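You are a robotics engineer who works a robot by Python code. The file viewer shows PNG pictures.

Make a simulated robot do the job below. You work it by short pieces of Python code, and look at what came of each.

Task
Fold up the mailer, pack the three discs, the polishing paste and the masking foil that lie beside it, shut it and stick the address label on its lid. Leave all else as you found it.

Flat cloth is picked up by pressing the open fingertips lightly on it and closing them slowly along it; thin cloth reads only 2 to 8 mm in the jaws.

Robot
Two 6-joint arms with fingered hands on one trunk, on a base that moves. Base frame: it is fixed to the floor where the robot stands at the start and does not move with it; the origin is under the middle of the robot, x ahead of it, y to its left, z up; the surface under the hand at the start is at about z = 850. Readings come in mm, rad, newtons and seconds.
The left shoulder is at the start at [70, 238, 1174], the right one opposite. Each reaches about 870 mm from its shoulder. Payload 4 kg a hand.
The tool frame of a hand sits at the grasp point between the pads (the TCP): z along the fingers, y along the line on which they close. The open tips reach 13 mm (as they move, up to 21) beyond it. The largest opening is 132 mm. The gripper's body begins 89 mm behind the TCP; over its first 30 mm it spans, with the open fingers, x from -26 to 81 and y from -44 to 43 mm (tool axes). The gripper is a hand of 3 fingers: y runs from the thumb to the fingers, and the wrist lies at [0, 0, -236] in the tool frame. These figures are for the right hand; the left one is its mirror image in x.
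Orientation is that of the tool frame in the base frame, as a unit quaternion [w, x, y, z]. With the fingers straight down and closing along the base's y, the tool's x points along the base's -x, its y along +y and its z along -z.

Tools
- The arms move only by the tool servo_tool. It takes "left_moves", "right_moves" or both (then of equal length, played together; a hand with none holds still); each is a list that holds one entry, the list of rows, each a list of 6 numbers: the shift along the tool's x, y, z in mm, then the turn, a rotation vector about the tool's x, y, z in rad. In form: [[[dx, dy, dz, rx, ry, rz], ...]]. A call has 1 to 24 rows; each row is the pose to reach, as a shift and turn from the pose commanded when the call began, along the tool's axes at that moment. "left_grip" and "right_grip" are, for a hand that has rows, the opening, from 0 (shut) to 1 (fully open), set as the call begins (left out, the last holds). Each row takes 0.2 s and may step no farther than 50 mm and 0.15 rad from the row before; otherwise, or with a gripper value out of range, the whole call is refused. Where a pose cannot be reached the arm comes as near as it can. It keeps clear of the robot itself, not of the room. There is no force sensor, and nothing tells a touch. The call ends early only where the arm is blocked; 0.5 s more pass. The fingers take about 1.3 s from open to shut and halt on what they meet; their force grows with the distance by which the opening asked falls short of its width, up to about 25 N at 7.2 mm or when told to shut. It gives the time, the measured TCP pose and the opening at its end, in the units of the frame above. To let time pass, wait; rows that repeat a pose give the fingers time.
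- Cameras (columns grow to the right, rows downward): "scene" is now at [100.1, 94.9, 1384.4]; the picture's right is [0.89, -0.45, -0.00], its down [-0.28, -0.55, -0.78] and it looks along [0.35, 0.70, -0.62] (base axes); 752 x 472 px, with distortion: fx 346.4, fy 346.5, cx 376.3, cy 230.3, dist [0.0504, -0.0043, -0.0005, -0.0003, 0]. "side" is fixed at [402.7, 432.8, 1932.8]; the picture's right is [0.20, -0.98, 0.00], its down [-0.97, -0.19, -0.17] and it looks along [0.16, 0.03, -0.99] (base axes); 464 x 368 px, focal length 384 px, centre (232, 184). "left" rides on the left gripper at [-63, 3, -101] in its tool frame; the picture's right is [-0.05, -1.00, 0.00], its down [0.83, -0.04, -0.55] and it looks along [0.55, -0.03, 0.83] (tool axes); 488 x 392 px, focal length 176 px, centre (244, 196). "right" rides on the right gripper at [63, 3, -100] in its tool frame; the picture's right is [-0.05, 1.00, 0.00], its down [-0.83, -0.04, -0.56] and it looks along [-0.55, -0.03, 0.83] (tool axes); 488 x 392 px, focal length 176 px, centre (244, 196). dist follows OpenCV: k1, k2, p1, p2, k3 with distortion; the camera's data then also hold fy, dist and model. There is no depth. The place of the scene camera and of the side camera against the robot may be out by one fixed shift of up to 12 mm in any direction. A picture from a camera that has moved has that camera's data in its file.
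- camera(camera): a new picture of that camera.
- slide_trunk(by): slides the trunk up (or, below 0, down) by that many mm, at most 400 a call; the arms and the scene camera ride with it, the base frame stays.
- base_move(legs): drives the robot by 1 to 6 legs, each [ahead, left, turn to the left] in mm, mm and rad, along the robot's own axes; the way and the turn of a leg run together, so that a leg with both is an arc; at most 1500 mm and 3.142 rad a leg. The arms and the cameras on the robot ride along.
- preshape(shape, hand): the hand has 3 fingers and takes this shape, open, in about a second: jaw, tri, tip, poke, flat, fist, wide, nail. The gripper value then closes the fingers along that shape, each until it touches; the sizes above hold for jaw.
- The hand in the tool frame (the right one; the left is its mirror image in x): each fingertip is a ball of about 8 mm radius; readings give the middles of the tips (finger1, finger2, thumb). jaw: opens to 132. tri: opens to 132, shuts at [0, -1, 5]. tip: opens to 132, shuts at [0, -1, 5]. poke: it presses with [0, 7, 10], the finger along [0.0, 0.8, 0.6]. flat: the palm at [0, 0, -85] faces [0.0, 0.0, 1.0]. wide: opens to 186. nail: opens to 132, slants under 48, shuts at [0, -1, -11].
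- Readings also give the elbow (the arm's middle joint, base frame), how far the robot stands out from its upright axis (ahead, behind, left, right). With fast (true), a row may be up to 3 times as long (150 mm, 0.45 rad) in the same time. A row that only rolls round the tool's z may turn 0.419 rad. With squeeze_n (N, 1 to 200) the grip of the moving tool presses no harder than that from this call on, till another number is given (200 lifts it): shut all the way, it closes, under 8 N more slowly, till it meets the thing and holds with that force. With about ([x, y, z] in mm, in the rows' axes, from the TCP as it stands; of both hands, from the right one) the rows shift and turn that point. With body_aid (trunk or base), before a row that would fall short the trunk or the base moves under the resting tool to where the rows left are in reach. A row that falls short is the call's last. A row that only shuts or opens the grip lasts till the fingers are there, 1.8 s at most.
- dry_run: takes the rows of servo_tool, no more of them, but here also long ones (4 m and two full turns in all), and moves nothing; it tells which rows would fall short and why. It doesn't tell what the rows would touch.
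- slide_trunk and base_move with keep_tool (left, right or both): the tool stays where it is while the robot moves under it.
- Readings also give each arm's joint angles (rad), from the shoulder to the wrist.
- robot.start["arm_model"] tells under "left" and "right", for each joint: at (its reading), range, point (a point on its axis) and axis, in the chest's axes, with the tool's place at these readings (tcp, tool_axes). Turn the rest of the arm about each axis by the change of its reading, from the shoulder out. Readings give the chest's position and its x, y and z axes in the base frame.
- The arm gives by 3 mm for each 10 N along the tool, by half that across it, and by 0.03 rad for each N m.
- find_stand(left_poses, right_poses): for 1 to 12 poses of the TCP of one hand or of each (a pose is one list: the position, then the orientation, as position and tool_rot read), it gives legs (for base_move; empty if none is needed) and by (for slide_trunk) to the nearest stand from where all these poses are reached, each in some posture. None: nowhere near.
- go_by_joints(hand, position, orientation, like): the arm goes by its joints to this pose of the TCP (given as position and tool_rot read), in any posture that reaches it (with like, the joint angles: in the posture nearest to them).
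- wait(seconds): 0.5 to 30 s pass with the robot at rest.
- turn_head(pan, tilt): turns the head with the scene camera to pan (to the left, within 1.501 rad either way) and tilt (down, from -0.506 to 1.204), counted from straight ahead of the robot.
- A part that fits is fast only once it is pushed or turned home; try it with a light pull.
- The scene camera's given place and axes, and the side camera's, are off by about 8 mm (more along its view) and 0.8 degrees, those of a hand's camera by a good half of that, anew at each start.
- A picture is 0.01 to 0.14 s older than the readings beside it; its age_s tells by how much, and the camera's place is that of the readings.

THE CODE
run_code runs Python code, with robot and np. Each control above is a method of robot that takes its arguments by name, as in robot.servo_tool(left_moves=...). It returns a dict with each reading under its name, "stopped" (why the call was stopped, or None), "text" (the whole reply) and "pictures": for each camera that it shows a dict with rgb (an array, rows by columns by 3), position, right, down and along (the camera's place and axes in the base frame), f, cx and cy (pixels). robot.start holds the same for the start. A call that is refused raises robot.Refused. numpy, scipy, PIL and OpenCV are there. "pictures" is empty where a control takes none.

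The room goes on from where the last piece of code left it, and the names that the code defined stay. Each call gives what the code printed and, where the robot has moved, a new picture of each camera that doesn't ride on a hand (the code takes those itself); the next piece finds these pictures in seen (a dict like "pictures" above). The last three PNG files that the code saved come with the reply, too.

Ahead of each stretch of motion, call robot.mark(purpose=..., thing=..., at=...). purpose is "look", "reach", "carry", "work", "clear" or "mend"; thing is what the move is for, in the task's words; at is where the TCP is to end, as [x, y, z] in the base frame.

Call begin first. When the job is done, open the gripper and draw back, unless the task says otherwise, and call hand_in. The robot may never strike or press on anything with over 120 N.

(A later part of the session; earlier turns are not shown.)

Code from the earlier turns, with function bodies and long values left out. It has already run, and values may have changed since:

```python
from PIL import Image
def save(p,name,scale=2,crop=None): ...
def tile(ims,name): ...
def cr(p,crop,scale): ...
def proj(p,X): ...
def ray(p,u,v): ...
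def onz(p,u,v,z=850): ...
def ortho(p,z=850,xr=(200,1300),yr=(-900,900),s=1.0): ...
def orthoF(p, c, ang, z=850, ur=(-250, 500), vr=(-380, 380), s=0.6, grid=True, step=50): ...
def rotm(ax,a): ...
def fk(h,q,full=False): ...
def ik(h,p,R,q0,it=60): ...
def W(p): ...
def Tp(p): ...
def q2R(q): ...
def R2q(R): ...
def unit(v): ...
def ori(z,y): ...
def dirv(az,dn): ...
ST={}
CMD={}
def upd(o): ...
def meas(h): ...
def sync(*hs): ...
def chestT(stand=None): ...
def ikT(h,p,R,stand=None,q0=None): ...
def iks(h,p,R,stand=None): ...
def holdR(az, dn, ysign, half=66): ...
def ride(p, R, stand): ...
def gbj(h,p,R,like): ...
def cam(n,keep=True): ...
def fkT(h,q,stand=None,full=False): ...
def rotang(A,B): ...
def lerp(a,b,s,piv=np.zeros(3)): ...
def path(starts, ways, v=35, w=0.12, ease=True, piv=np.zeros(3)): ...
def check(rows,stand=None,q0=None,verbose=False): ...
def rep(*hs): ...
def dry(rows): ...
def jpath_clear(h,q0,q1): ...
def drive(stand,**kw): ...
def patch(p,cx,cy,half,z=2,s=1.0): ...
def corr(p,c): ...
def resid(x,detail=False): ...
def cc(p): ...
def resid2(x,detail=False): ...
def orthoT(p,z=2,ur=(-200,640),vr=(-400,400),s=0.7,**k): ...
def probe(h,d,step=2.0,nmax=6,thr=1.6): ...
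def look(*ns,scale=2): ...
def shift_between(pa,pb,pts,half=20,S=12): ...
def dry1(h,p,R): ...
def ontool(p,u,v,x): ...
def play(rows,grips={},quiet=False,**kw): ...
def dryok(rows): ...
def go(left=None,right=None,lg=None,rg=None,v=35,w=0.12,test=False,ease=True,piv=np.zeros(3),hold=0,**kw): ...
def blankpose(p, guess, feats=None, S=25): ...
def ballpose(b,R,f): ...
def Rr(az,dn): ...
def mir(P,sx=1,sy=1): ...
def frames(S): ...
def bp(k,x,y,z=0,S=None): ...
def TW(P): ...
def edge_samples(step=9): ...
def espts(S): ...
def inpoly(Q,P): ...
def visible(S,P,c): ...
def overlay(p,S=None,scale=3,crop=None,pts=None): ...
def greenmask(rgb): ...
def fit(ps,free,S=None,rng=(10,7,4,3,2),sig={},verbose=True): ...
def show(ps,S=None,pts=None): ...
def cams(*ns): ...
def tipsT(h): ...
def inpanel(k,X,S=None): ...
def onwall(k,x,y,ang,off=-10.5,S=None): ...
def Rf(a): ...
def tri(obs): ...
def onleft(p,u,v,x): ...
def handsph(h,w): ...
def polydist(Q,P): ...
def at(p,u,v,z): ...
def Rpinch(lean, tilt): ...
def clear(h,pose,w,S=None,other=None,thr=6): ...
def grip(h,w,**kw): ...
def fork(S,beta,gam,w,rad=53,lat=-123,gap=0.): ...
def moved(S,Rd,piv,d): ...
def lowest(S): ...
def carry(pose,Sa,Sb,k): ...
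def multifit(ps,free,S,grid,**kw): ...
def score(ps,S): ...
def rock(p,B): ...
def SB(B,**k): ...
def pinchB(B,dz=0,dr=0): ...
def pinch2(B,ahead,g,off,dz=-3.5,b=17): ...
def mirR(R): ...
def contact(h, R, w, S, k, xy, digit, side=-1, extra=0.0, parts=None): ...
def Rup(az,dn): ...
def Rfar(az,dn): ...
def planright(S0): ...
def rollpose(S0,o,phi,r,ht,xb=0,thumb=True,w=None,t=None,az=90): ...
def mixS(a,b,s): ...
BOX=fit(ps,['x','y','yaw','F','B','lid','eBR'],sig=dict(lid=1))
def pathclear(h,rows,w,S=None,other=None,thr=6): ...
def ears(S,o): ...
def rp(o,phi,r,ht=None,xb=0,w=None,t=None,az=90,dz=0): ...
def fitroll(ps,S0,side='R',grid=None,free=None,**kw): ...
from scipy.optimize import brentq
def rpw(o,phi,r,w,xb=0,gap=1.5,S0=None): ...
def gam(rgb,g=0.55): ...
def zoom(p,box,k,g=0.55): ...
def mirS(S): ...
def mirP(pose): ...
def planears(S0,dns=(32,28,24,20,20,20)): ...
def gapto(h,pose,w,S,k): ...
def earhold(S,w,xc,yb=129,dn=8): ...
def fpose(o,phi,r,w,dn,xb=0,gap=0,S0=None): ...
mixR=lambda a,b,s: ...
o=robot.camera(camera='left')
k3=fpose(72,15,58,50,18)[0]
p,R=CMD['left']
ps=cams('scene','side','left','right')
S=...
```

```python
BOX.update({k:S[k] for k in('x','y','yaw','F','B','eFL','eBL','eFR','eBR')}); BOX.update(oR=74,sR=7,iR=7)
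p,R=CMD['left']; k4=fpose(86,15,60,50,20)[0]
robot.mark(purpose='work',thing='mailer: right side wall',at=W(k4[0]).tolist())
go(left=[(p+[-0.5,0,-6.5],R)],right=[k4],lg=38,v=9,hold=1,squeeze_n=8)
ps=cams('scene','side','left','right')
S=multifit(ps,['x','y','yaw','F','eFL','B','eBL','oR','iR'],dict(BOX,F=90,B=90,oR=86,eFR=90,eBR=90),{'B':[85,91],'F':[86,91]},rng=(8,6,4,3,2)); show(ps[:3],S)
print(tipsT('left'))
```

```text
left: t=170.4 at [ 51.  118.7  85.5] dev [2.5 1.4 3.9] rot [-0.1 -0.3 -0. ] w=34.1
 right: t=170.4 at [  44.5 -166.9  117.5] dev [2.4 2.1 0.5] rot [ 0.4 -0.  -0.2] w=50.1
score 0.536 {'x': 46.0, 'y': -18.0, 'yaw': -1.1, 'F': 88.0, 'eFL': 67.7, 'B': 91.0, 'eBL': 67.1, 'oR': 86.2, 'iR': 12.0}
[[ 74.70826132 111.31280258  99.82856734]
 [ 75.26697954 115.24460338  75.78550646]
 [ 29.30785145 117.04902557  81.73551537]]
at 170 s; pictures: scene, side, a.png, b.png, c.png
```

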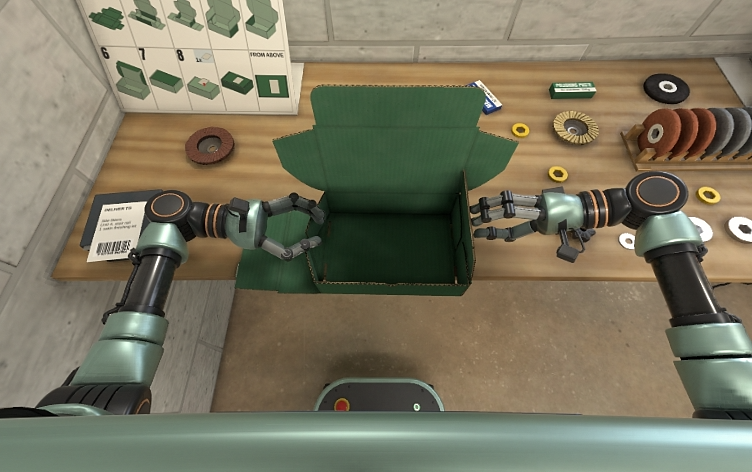

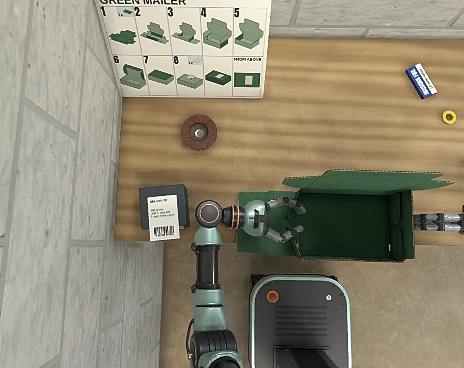

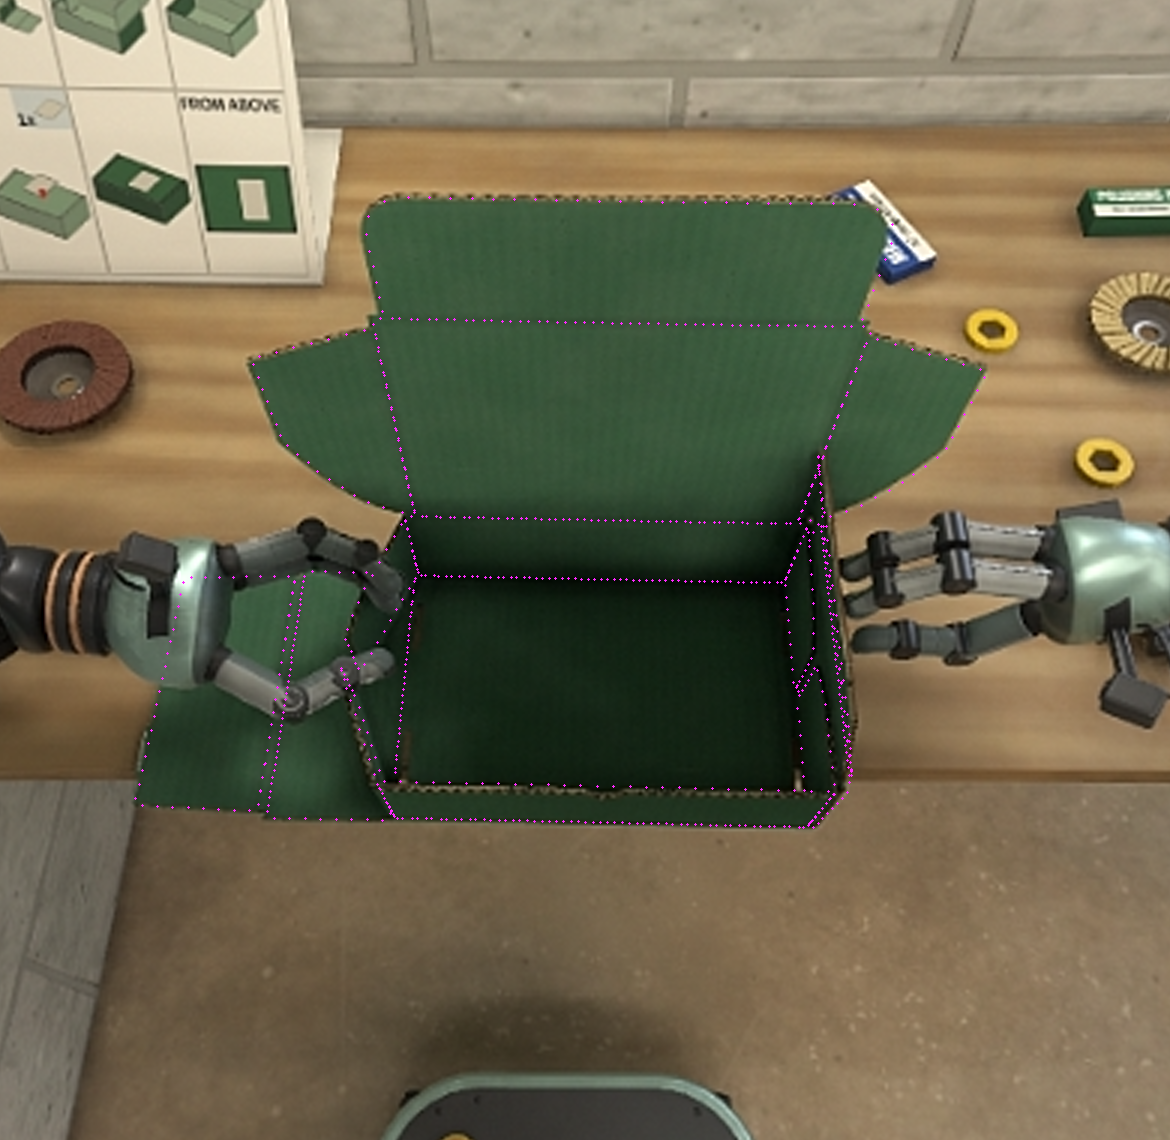

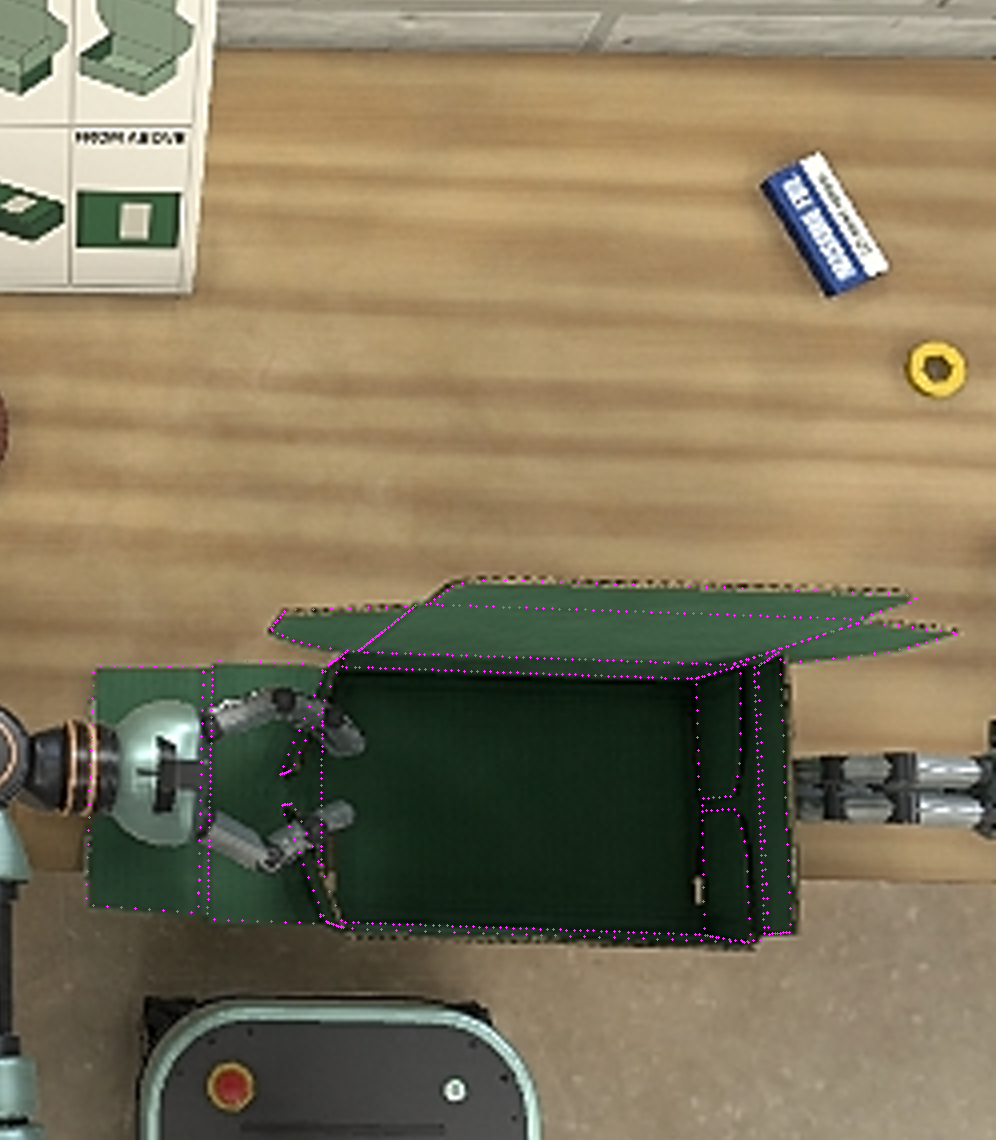

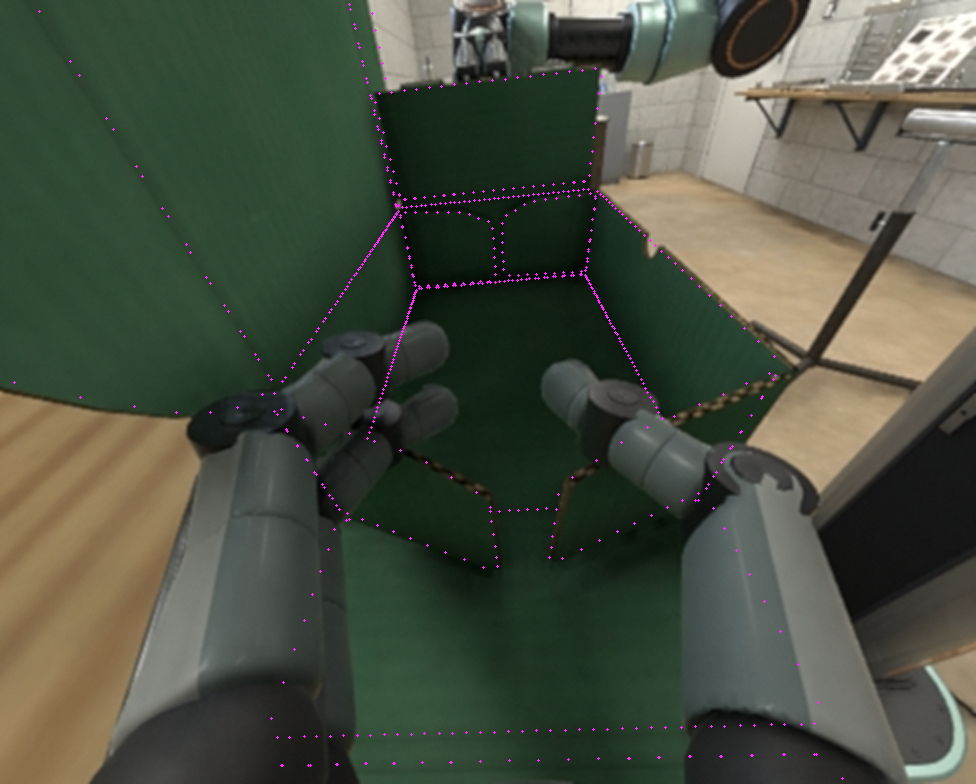

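```python
BOX.update({k:S[k] for k in('x','y','yaw','F','B','eFL','eBL')}); BOX.update(eFR=90,eBR=90)
keys=[rpw(88,20,63,70,0,8),rpw(89,35,62,70,0,3),rpw(90,52,60,70,0),rpw(90,72,56,70,0)]
oth=(meas('left'),36)
for (p,R),w,S_,ht in keys: print(p.round(0),np.degrees(np.arcsin(-R[2,2])).round(0),round(ht),clear('right',(p,R),w,S_,oth))
robot.mark(purpose='work',thing='mailer: right inner panel',at=W(keys[-1][0][0]).tolist())
go(right=[(k[0][0]+[-1.5,0,0],k[0][1]) for k in keys],rg=70,v=14,w=0.09); rep('left')
ps=cams('scene','side','left','right')
S=multifit(ps,['x','y','yaw','F','B','oR','sR','iR'],keys[-1][2],{'oR':[86,92],'iR':[25,38]},sig={'sR':8},rng=(8,6,4,3,2)); 
Image.fromarray(np.hstack([zoom(ps[0],(390,150,510,310),5),overlay(ps[0],S,5,(390,150,510,310))])).save('a.png')
Image.fromarray(np.hstack([zoom(ps[2],(160,20,340,170),4,0.45),overlay(ps[2],S,4,(160,20,340,170))])).save('b.png')
Image.fromarray(overlay(ps[3],S,2)).save('c.png')
```

```text
[  43. -161.  110.] 19.0 66 [('iR', 'f2tip', -0.0)]
[  43. -148.  107.] 28.0 64 [('oR', 'thtip', 2.7), ('iR', 'f2tip', 0.0)]
[  44. -138.   99.] 39.0 61 [('eFR', 'thtip', 5.4), ('eBR', 'thtip', 4.8), ('oR', 'thtip', 1.2), ('iR', 'f1tip', 0.0)]
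[  44. -132.   86.] 48.0 52 [('eFR', 'thtip', 5.3), ('eBR', 'thtip', 4.4), ('oR', 'thtip', 1.1), ('iR', 'f1tip', 0.0)]
 right: t=172.5 at [  44.1 -130.8   86.8] dev [1.9 1.4 0.8] rot [ 0.1  0.1 -0.1] w=70.8
 left: t=172.5 at [ 51.2 119.1  85.7] dev [2.6 1.8 4.1] rot [-0.1 -0.3 -0. ] w=34.8
score 0.491 {'x': 46.5, 'y': -18.0, 'yaw': -0.8, 'F': 86.2, 'B': 91.4, 'oR': 90.0, 'sR': 36.5, 'iR': 32.2}
at 172 s; pictures: scene, side, a.png, b.png, c.png
```

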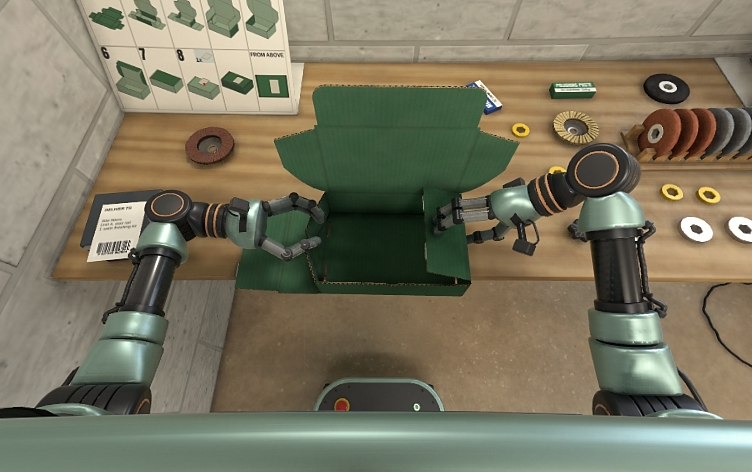

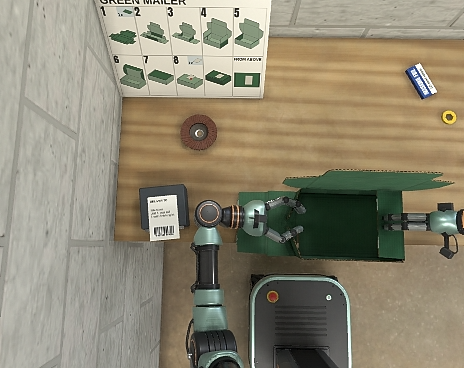

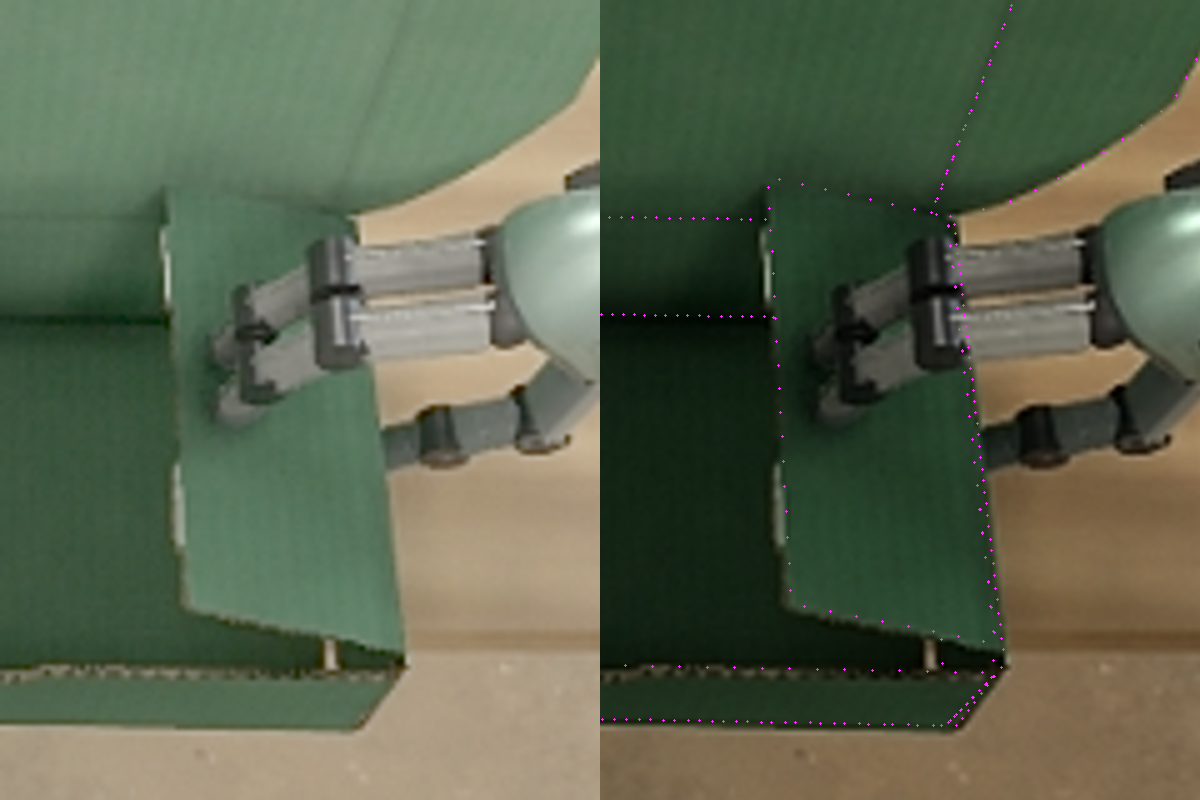

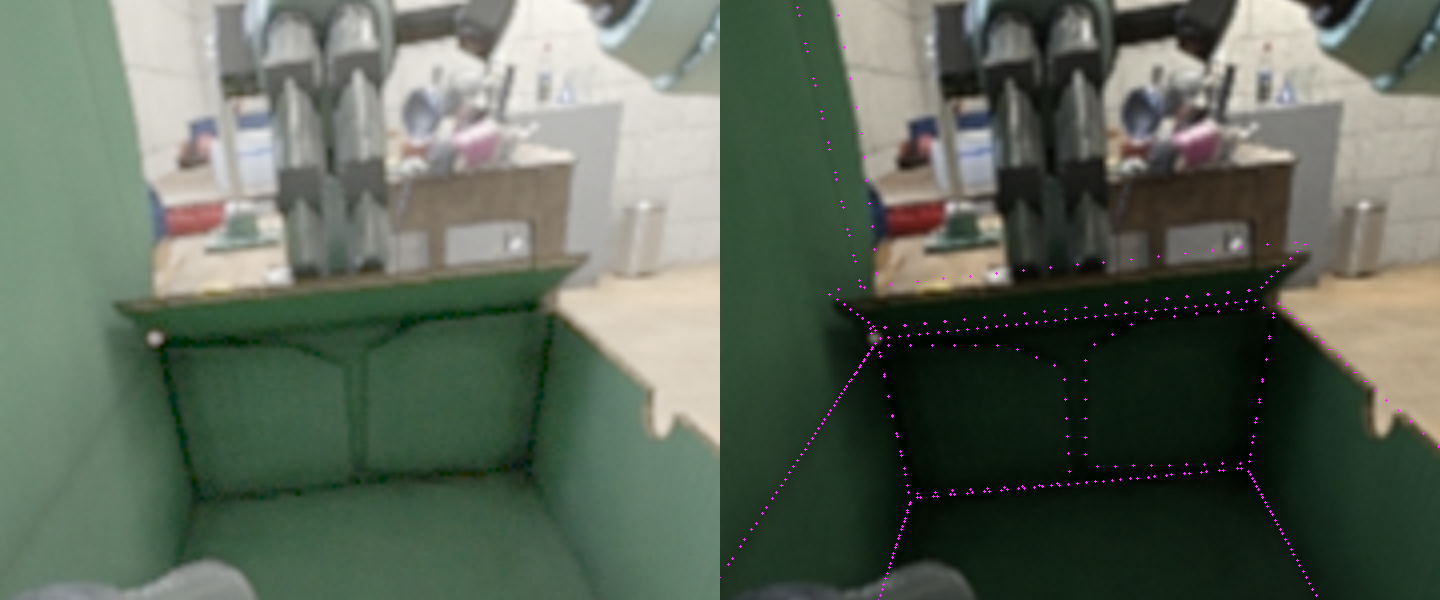

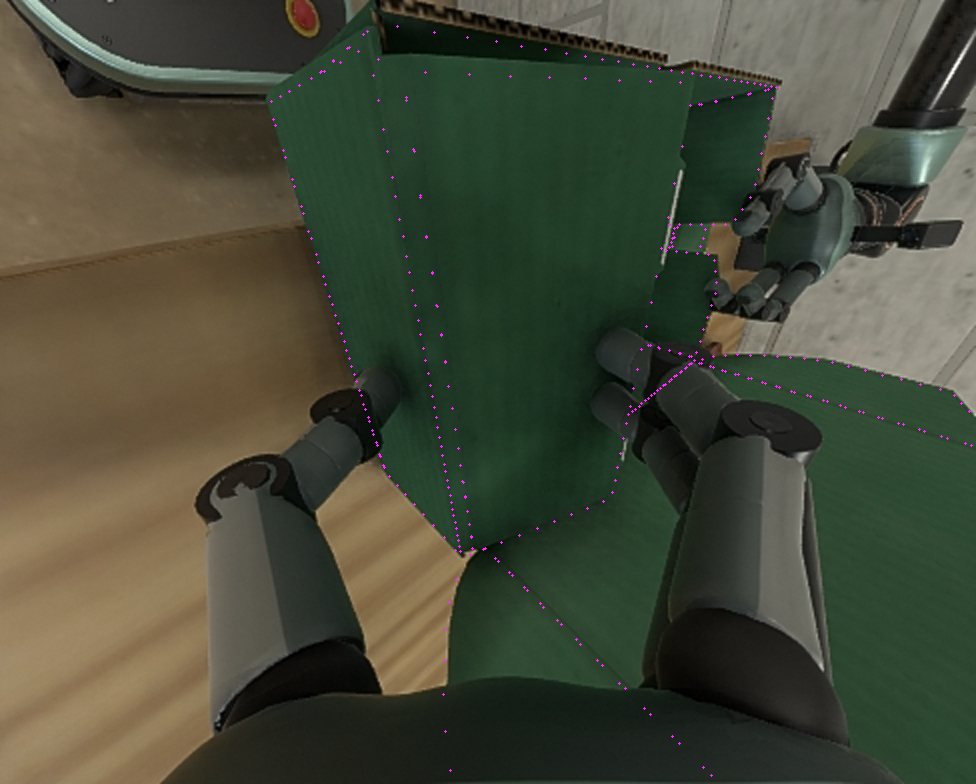

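```python
BOX.update(x=46.2,y=-18.0,yaw=-1.0,F=87.3,B=91.2,oR=90,sR=36,iR=36)
def rpd(phi,w,dn,lean=0,gap=0.5,S0=None,r=None):
    S=dict(S0 or BOX,oR=90,sR=phi/2,iR=phi/2); R=Rup(90+S['yaw'],dn); R=R@rotm([0,1,0],np.radians(lean))
    half=w/2+8.4; th=R@np.array([0,-half,4.]); fi=R@np.array([0,half,4.5])
    def pose(ht): return bp('oR',0,-133-ht,-9.5-gap,S)-th
    g=lambda ht: inpanel('iR',pose(ht)+fi,S)
    ht=brentq(lambda h:g(h)[2]+9.5,-20,110) if r is None else brentq(lambda h:g(h)[1]+217.5+r,-20,110)
    return (pose(ht),R),w,S,ht,-g(ht)[1]-217.5
q=np.array(ST['right_joint angles']); print(q)
for a in [(90,70,53,3),(105,70,55,6),(115,62,58,9),(130,52,63,12),(145,42,68,14),(155,33,71,15),(165,24,73,15),(178,10,76,15,0,None,48)]:
    (p,R),w,S_,ht,r=rpd(*a); q,e=ikT('right',p,R,None,q)
    print(a[:4],p.round(0),'ht',round(ht),'r',round(r),q.round(2),round(e,1),[c for c in clear('right',(p,R),w,S_,oth,4) if c[0][0]!='e'])
```

```text
[ 0.033  0.209  0.     1.946  0.974 -1.801 -1.225]
(90, 70, 53, 3) [  44. -129.   71.] ht 40 r 55 [ 0.08  0.12  0.    1.89  0.82 -1.9  -1.28] 0.0 [('oR', 'thtip', 0.1), ('iR', 'f2tip', -0.5)]
(105, 70, 55, 6) [  45. -128.   57.] ht 27 r 56 [ 0.11  0.08  0.    1.82  0.75 -1.95 -1.32] 0.0 [('oR', 'thtip', 0.1), ('iR', 'f2tip', -0.9)]
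(115, 62, 58, 9) [  45. -130.   52.] ht 27 r 52 [ 0.15  0.04  0.    1.78  0.67 -2.01 -1.34] 1.4 [('oR', 'thtip', 0.1), ('iR', 'f2tip', -1.2)]
(130, 52, 63, 12) [  45. -132.   45.] ht 24 r 52 [ 0.18 -0.01  0.    1.73  0.52 -2.01 -1.38] 22.9 [('wR', 'wrist', -4.2), ('oR', 'thtip', 0.1), ('iR', 'f2tip', -1.1)]
(145, 42, 68, 14) [  45. -135.   36.] ht 20 r 54 [ 0.21 -0.06  0.    1.7   0.38 -2.01 -1.42] 35.2 [('wR', 'wrist', -18.0), ('oR', 'thtip', 0.1), ('iR', 'f2tip', -0.9)]
(155, 33, 71, 15) [  45. -139.   33.] ht 20 r 53 [ 0.22 -0.09  0.    1.68  0.29 -2.01 -1.44] 41.9 [('wR', 'wrist', -22.9), ('oR', 'thtip', 0.1), ('iR', 'f2tip', -0.7)]
(165, 24, 73, 15) [  45. -143.   31.] ht 19 r 52 [ 0.22 -0.1   0.    1.68  0.24 -2.01 -1.45] 43.0 [('wR', 'wrist', -23.7), ('oR', 'thtip', 0.0), ('iR', 'f1tip', -0.4)]
(178, 10, 76, 15) [  45. -148.   33.] ht 24 r 48 [ 0.23 -0.12  0.    1.69  0.16 -2.01 -1.47] 49.9 [('wR', 'wrist', -21.5), ('oR', 'thtip', -0.5), ('iR', 'f1tip', -2.1)]
at 172 s; pictures: none, as the robot has not moved
```

```python
q=np.array(ST['right_joint angles'])
for a in [(90,70,53,-2),(105,70,55,-5),(115,62,58,-7),(130,52,62,-9),(145,42,66,-11),(155,33,69,-12),(165,24,71,-12),(178,10,74,-12,0,None,50)]:
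    (p,R),w,S_,ht,r=rpd(*a); q,e=ikT('right',p,R,None,q)
    print(a[:4],p.round(0),'ht',round(ht),'r',round(r),q.round(2),round(e,1),[c for c in clear('right',(p,R),w,S_,oth,4) if c[0][0]!='e'])
```

```text
(90, 70, 53, -2) [  44. -129.   71.] ht 40 r 55 [ 0.01  0.13  0.    1.96  0.8  -1.82 -1.27] 0.0 [('oR', 'thtip', 0.1), ('iR', 'f1tip', -0.4)]
(105, 70, 55, -5) [  44. -128.   57.] ht 27 r 56 [-0.03  0.09  0.    1.98  0.71 -1.76 -1.31] 0.0 [('oR', 'thtip', 0.1), ('iR', 'f1tip', -0.8)]
(115, 62, 58, -7) [  44. -130.   53.] ht 27 r 52 [-0.06  0.05  0.    2.01  0.62 -1.76 -1.33] 0.0 [('oR', 'thtip', 0.1), ('iR', 'f1tip', -1.0)]
(130, 52, 62, -9) [  44. -132.   45.] ht 23 r 51 [-0.08 -0.    0.    2.04  0.49 -1.75 -1.38] 0.0 [('oR', 'thtip', 0.1), ('iR', 'f1tip', -0.9)]
(145, 42, 66, -11) [  43. -136.   36.] ht 19 r 52 [-0.11 -0.06  0.    2.06  0.35 -1.73 -1.43] 0.0 [('oR', 'thtip', 0.1), ('iR', 'f1tip', -0.7)]
(155, 33, 69, -12) [  43. -139.   34.] ht 19 r 51 [-0.12 -0.11  0.    2.07  0.26 -1.73 -1.47] 0.0 [('oR', 'thtip', 0.0), ('iR', 'f1tip', -0.5)]
(165, 24, 71, -12) [  43. -143.   32.] ht 19 r 51 [-0.12 -0.12  0.    2.07  0.21 -1.73 -1.49] 0.3 [('oR', 'thtip', 0.0), ('iR', 'f2tip', -0.5)]
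(178, 10, 74, -12) [  43. -149.   31.] ht 22 r 50 [-0.12 -0.16  0.    2.08  0.12 -1.74 -1.53] 0.0 [('oR', 'thtip', -0.5), ('iR', 'f2tip', -2.3)]
at 172 s; pictures: none, as the robot has not moved
```

```python
off=np.array([-1.0,-1.0,0])
kk=lambda *a,**k:(lambda x:(x[0][0]+off,x[0][1]))(rpd(*a,**k))
robot.mark(purpose='work',thing='mailer: right inner panel',at=W(kk(145,42,66,-11)[0]).tolist())
go(right=[kk(90,70,53,-2),kk(106,70,55,-5)],v=12,w=0.09)
go(right=[kk(115,62,58,-7),kk(130,52,62,-9),kk(145,42,66,-11)],rg=42,v=8,w=0.09,ease=False,squeeze_n=8); rep('left')
ps=cams('scene','side','left','right')
S=multifit(ps,['x','y','yaw','F','B','oR','sR','iR'],dict(BOX,sR=72,iR=72),{'oR':[86,91],'iR':[62,75,88]},sig={'sR':8},rng=(8,6,4,3,2)); 
Image.fromarray(np.hstack([zoom(ps[0],(390,150,510,310),5),overlay(ps[0],S,5,(390,150,510,310))])).save('a.png')
Image.fromarray(np.hstack([zoom(ps[2],(160,20,340,170),4,0.45),overlay(ps[2],S,4,(160,20,340,170))])).save('b.png')
Image.fromarray(overlay(ps[3],S,2)).save('c.png'); print([inpanel('base',t,S).round(1) for t in tipsT('right')])
```

```text
right: t=173.8 at [  44.4 -126.2   56.6] dev [1.4 2.5 0.5] rot [0.2 0.4 0.1] w=70.3
 right: t=174.9 at [  44.9 -133.6   38.2] dev [2.5 3.1 1.7] rot [ 0.1 -0.2  0.1] w=50.0
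 left: t=174.9 at [ 48.9 119.8  86. ] dev [0.3 2.5 4.4] rot [-0.1 -0.3 -0.2] w=35.0
score 0.523 {'x': 45.2, 'y': -18.7, 'yaw': -0.7, 'F': 88.2, 'B': 91.2, 'oR': 90.4, 'sR': 77.9, 'iR': 56.7}
[array([ -9. , -81.4,  43.6]), array([ 13.3, -83.9,  48. ]), array([   2. , -143.1,   19.2])]
at 175 s; pictures: scene, side, a.png, b.png, c.png
```

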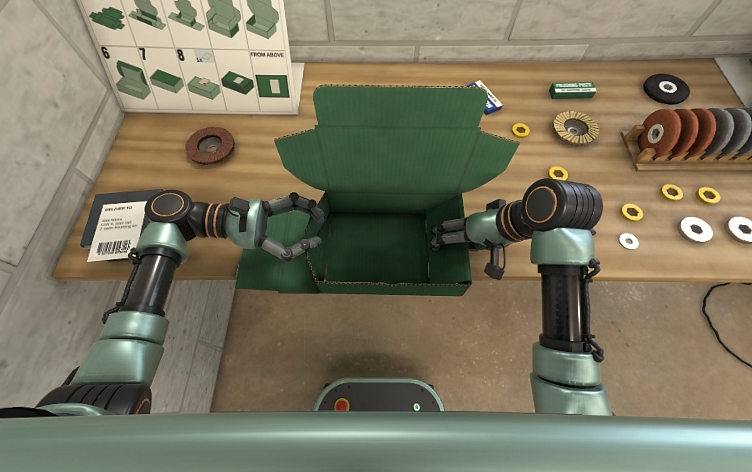

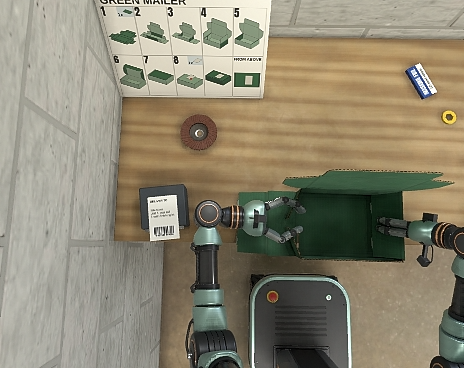

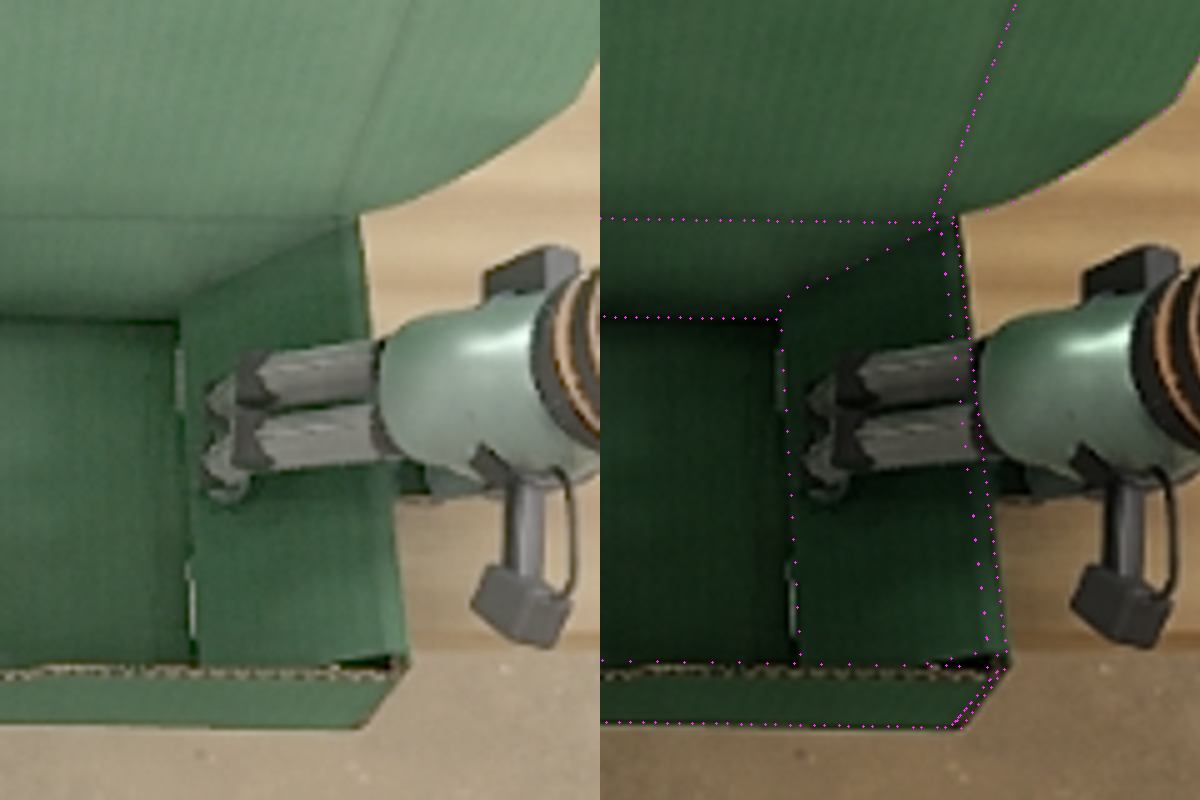

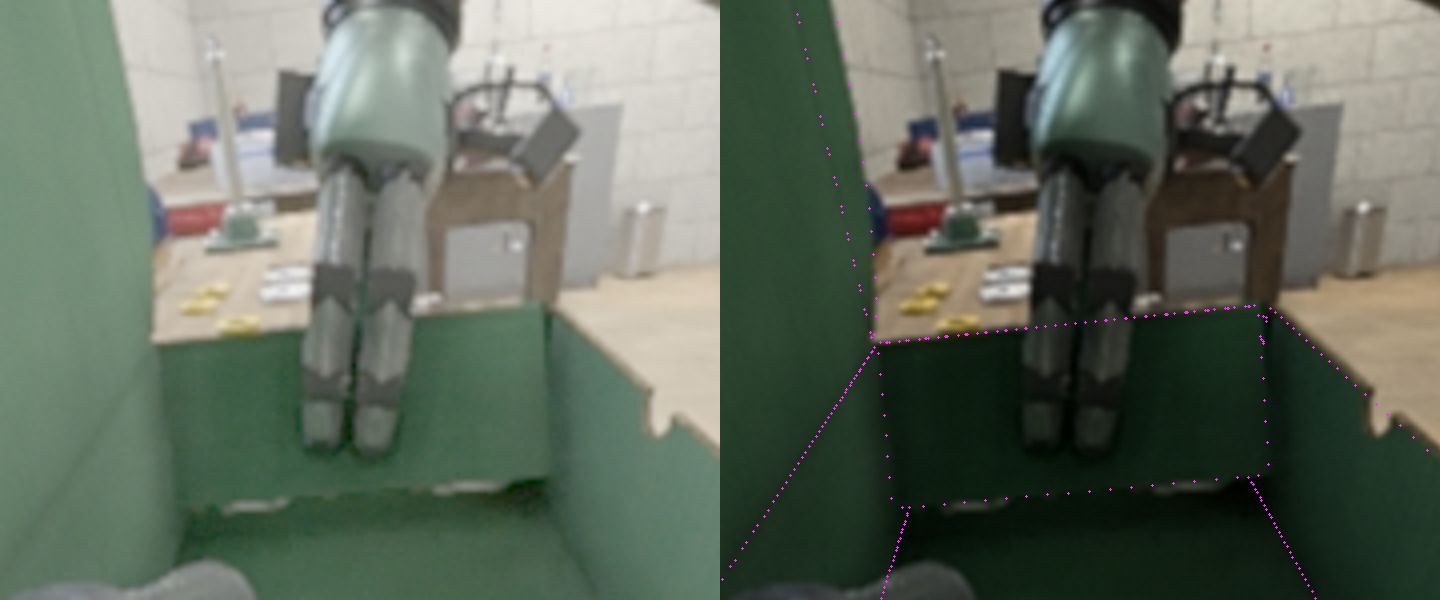

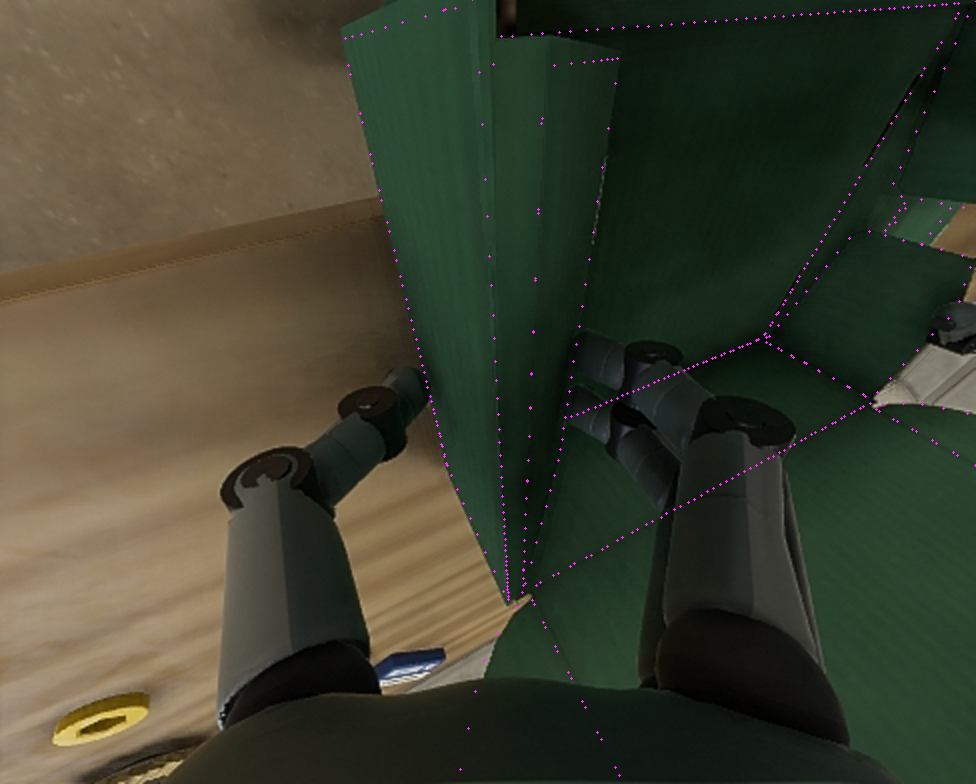

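```python
BOX.update(x=45.6,y=-18.3,yaw=-0.9)
off=np.array([-1.0,-1.5,1.0])
fin=kk(178,10,73,-11,0,None,50)
robot.mark(purpose='work',thing='mailer: right inner panel pressed home',at=W(fin[0]).tolist())
go(right=[kk(160,28,70,-11),fin],rg=0,v=6,w=0.09,ease=False,hold=2,squeeze_n=14); rep('left')
ps=cams('scene','side','left','right')
S=multifit(ps,['x','y','yaw','F','B','oR','sR','iR'],dict(BOX,sR=88,iR=88),{'oR':[86,91],'iR':[70,88]},sig={'sR':8},rng=(8,6,4,3,2)); 
def rollpics(ps,S):
    Image.fromarray(np.hstack([zoom(ps[0],(390,150,510,310),5),overlay(ps[0],S,5,(390,150,510,310))])).save('a.png')
    Image.fromarray(np.hstack([zoom(ps[2],(160,20,340,170),4,0.45),overlay(ps[2],S,4,(160,20,340,170))])).save('b.png')
    Image.fromarray(np.hstack([zoom(ps[3],(0,0,488,392),2,0.6),overlay(ps[3],S,2)])).save('c.png')
rollpics(ps,S); print([inpanel('base',t,S).round(1) for t in tipsT('right')])
```

```text
right: t=176.5 at [  43.8 -148.8   33. ] dev [2.1 1.8 1.6] rot [ 0.1 -0.  -0.1] w=25.9
 left: t=176.5 at [ 48.6 119.1  85.4] dev [0.1 1.7 3.8] rot [-0.2 -0.4  0. ] w=36.9
score 0.516 {'x': 44.3, 'y': -23.6, 'yaw': -0.8, 'F': 89.5, 'B': 91.6, 'oR': 89.1, 'sR': 72.1, 'iR': 86.5}
[array([  -9.9, -104.7,   31.4]), array([  14.7, -106.5,   35.2]), array([   1.7, -142. ,   24.9])]
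at 176 s; pictures: scene, side, a.png, b.png, c.png
```

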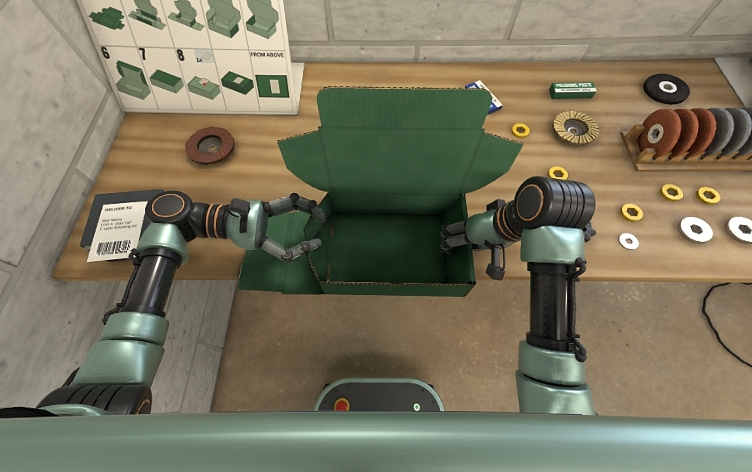

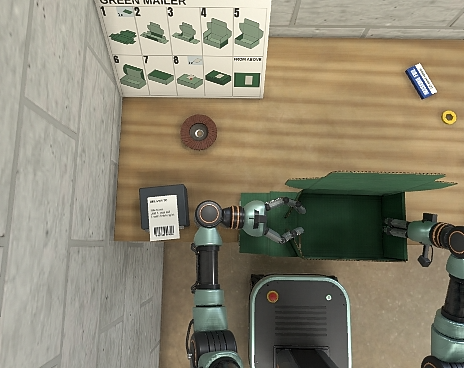

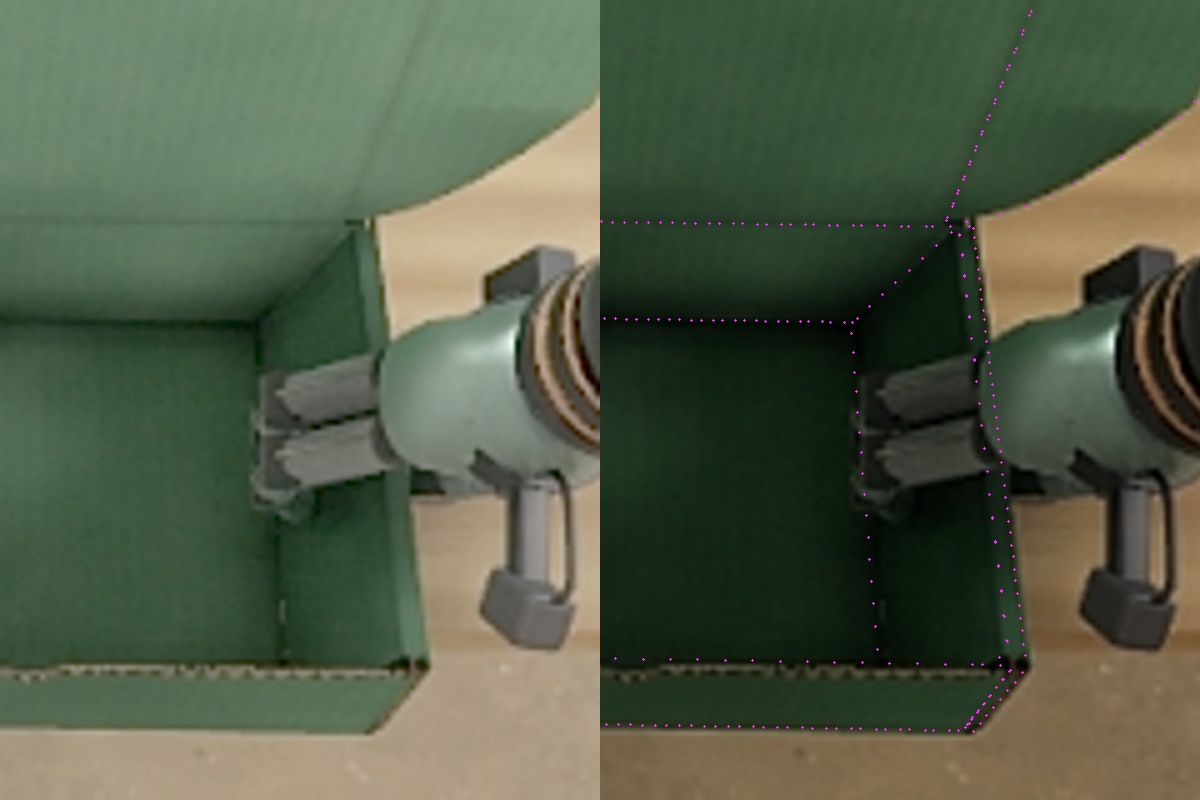

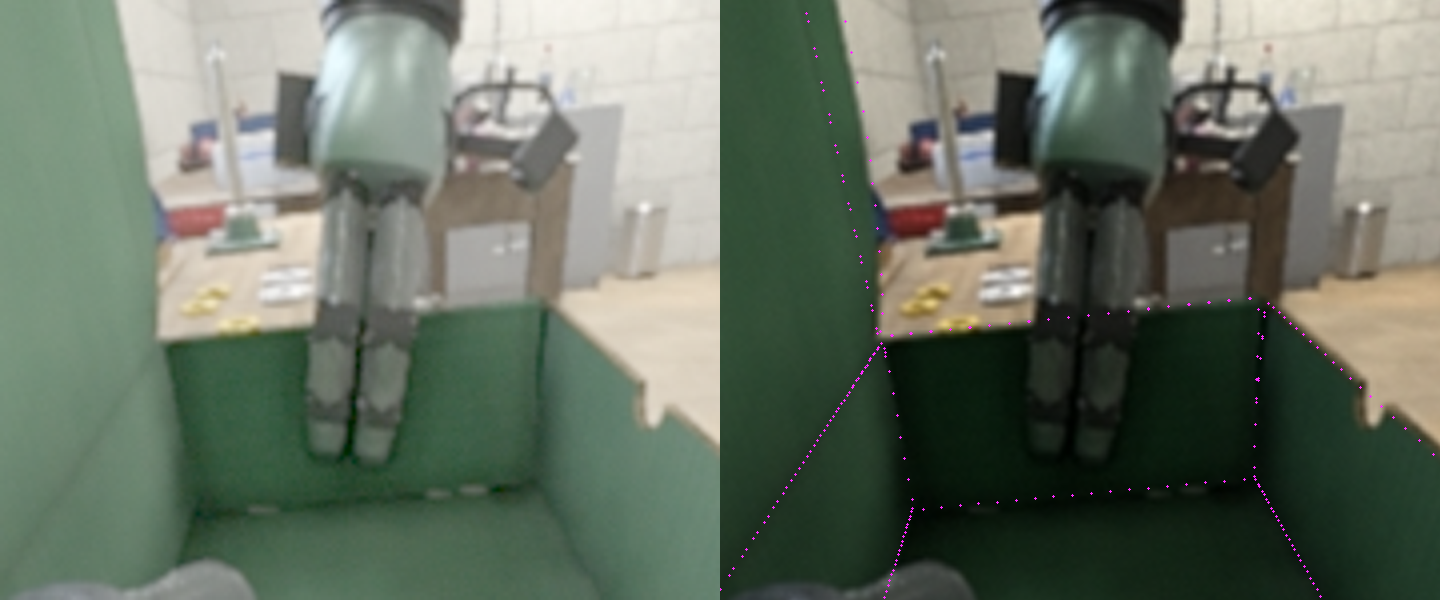

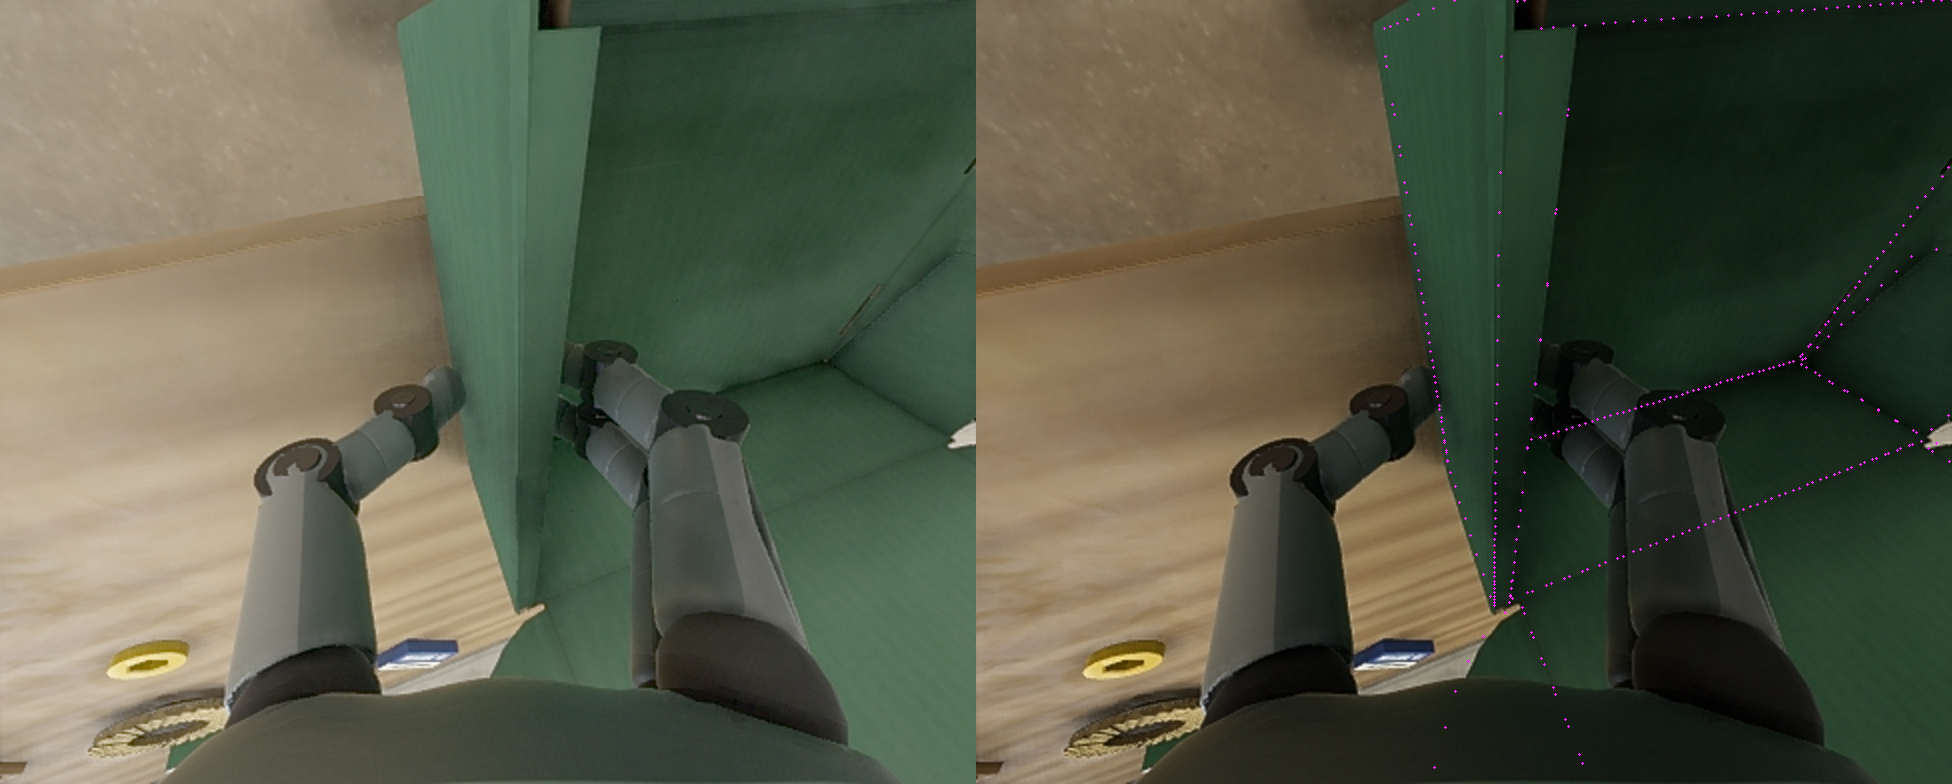

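```python
p,R=CMD['right']
go(right=[(p+[0,-3,0],R)],rg=0,v=3,hold=3,squeeze_n=200); rep('left')
ps=cams('scene','side','left','right')
S=multifit(ps,['x','y','yaw','F','B','oR','sR','iR'],dict(S,sR=88,iR=88),{'oR':[86,91],'iR':[76,90]},sig={'sR':8},rng=(8,6,4,3,2)); 
rollpics(ps,S); print([inpanel('base',t,S).round(1) for t in tipsT('right')])
```

```text
right: t=177.4 at [  42.3 -150.9   32.6] dev [0.5 2.7 1.2] rot [ 0.1 -0.   0. ] w=23.7
 left: t=177.4 at [ 48.4 119.   85.1] dev [-0.1  1.7  3.5] rot [-0.2 -0.5  0.1] w=38.0
score 0.52 {'x': 44.3, 'y': -26.4, 'yaw': -0.7, 'F': 89.8, 'B': 91.8, 'oR': 89.9, 'sR': 72.3, 'iR': 86.4}
[array([ -11.4, -104.1,   30. ]), array([  12.1, -105.2,   33.9]), array([  -0.3, -140.4,   23.9])]
at 177 s; pictures: scene, side, a.png, b.png, c.png
```

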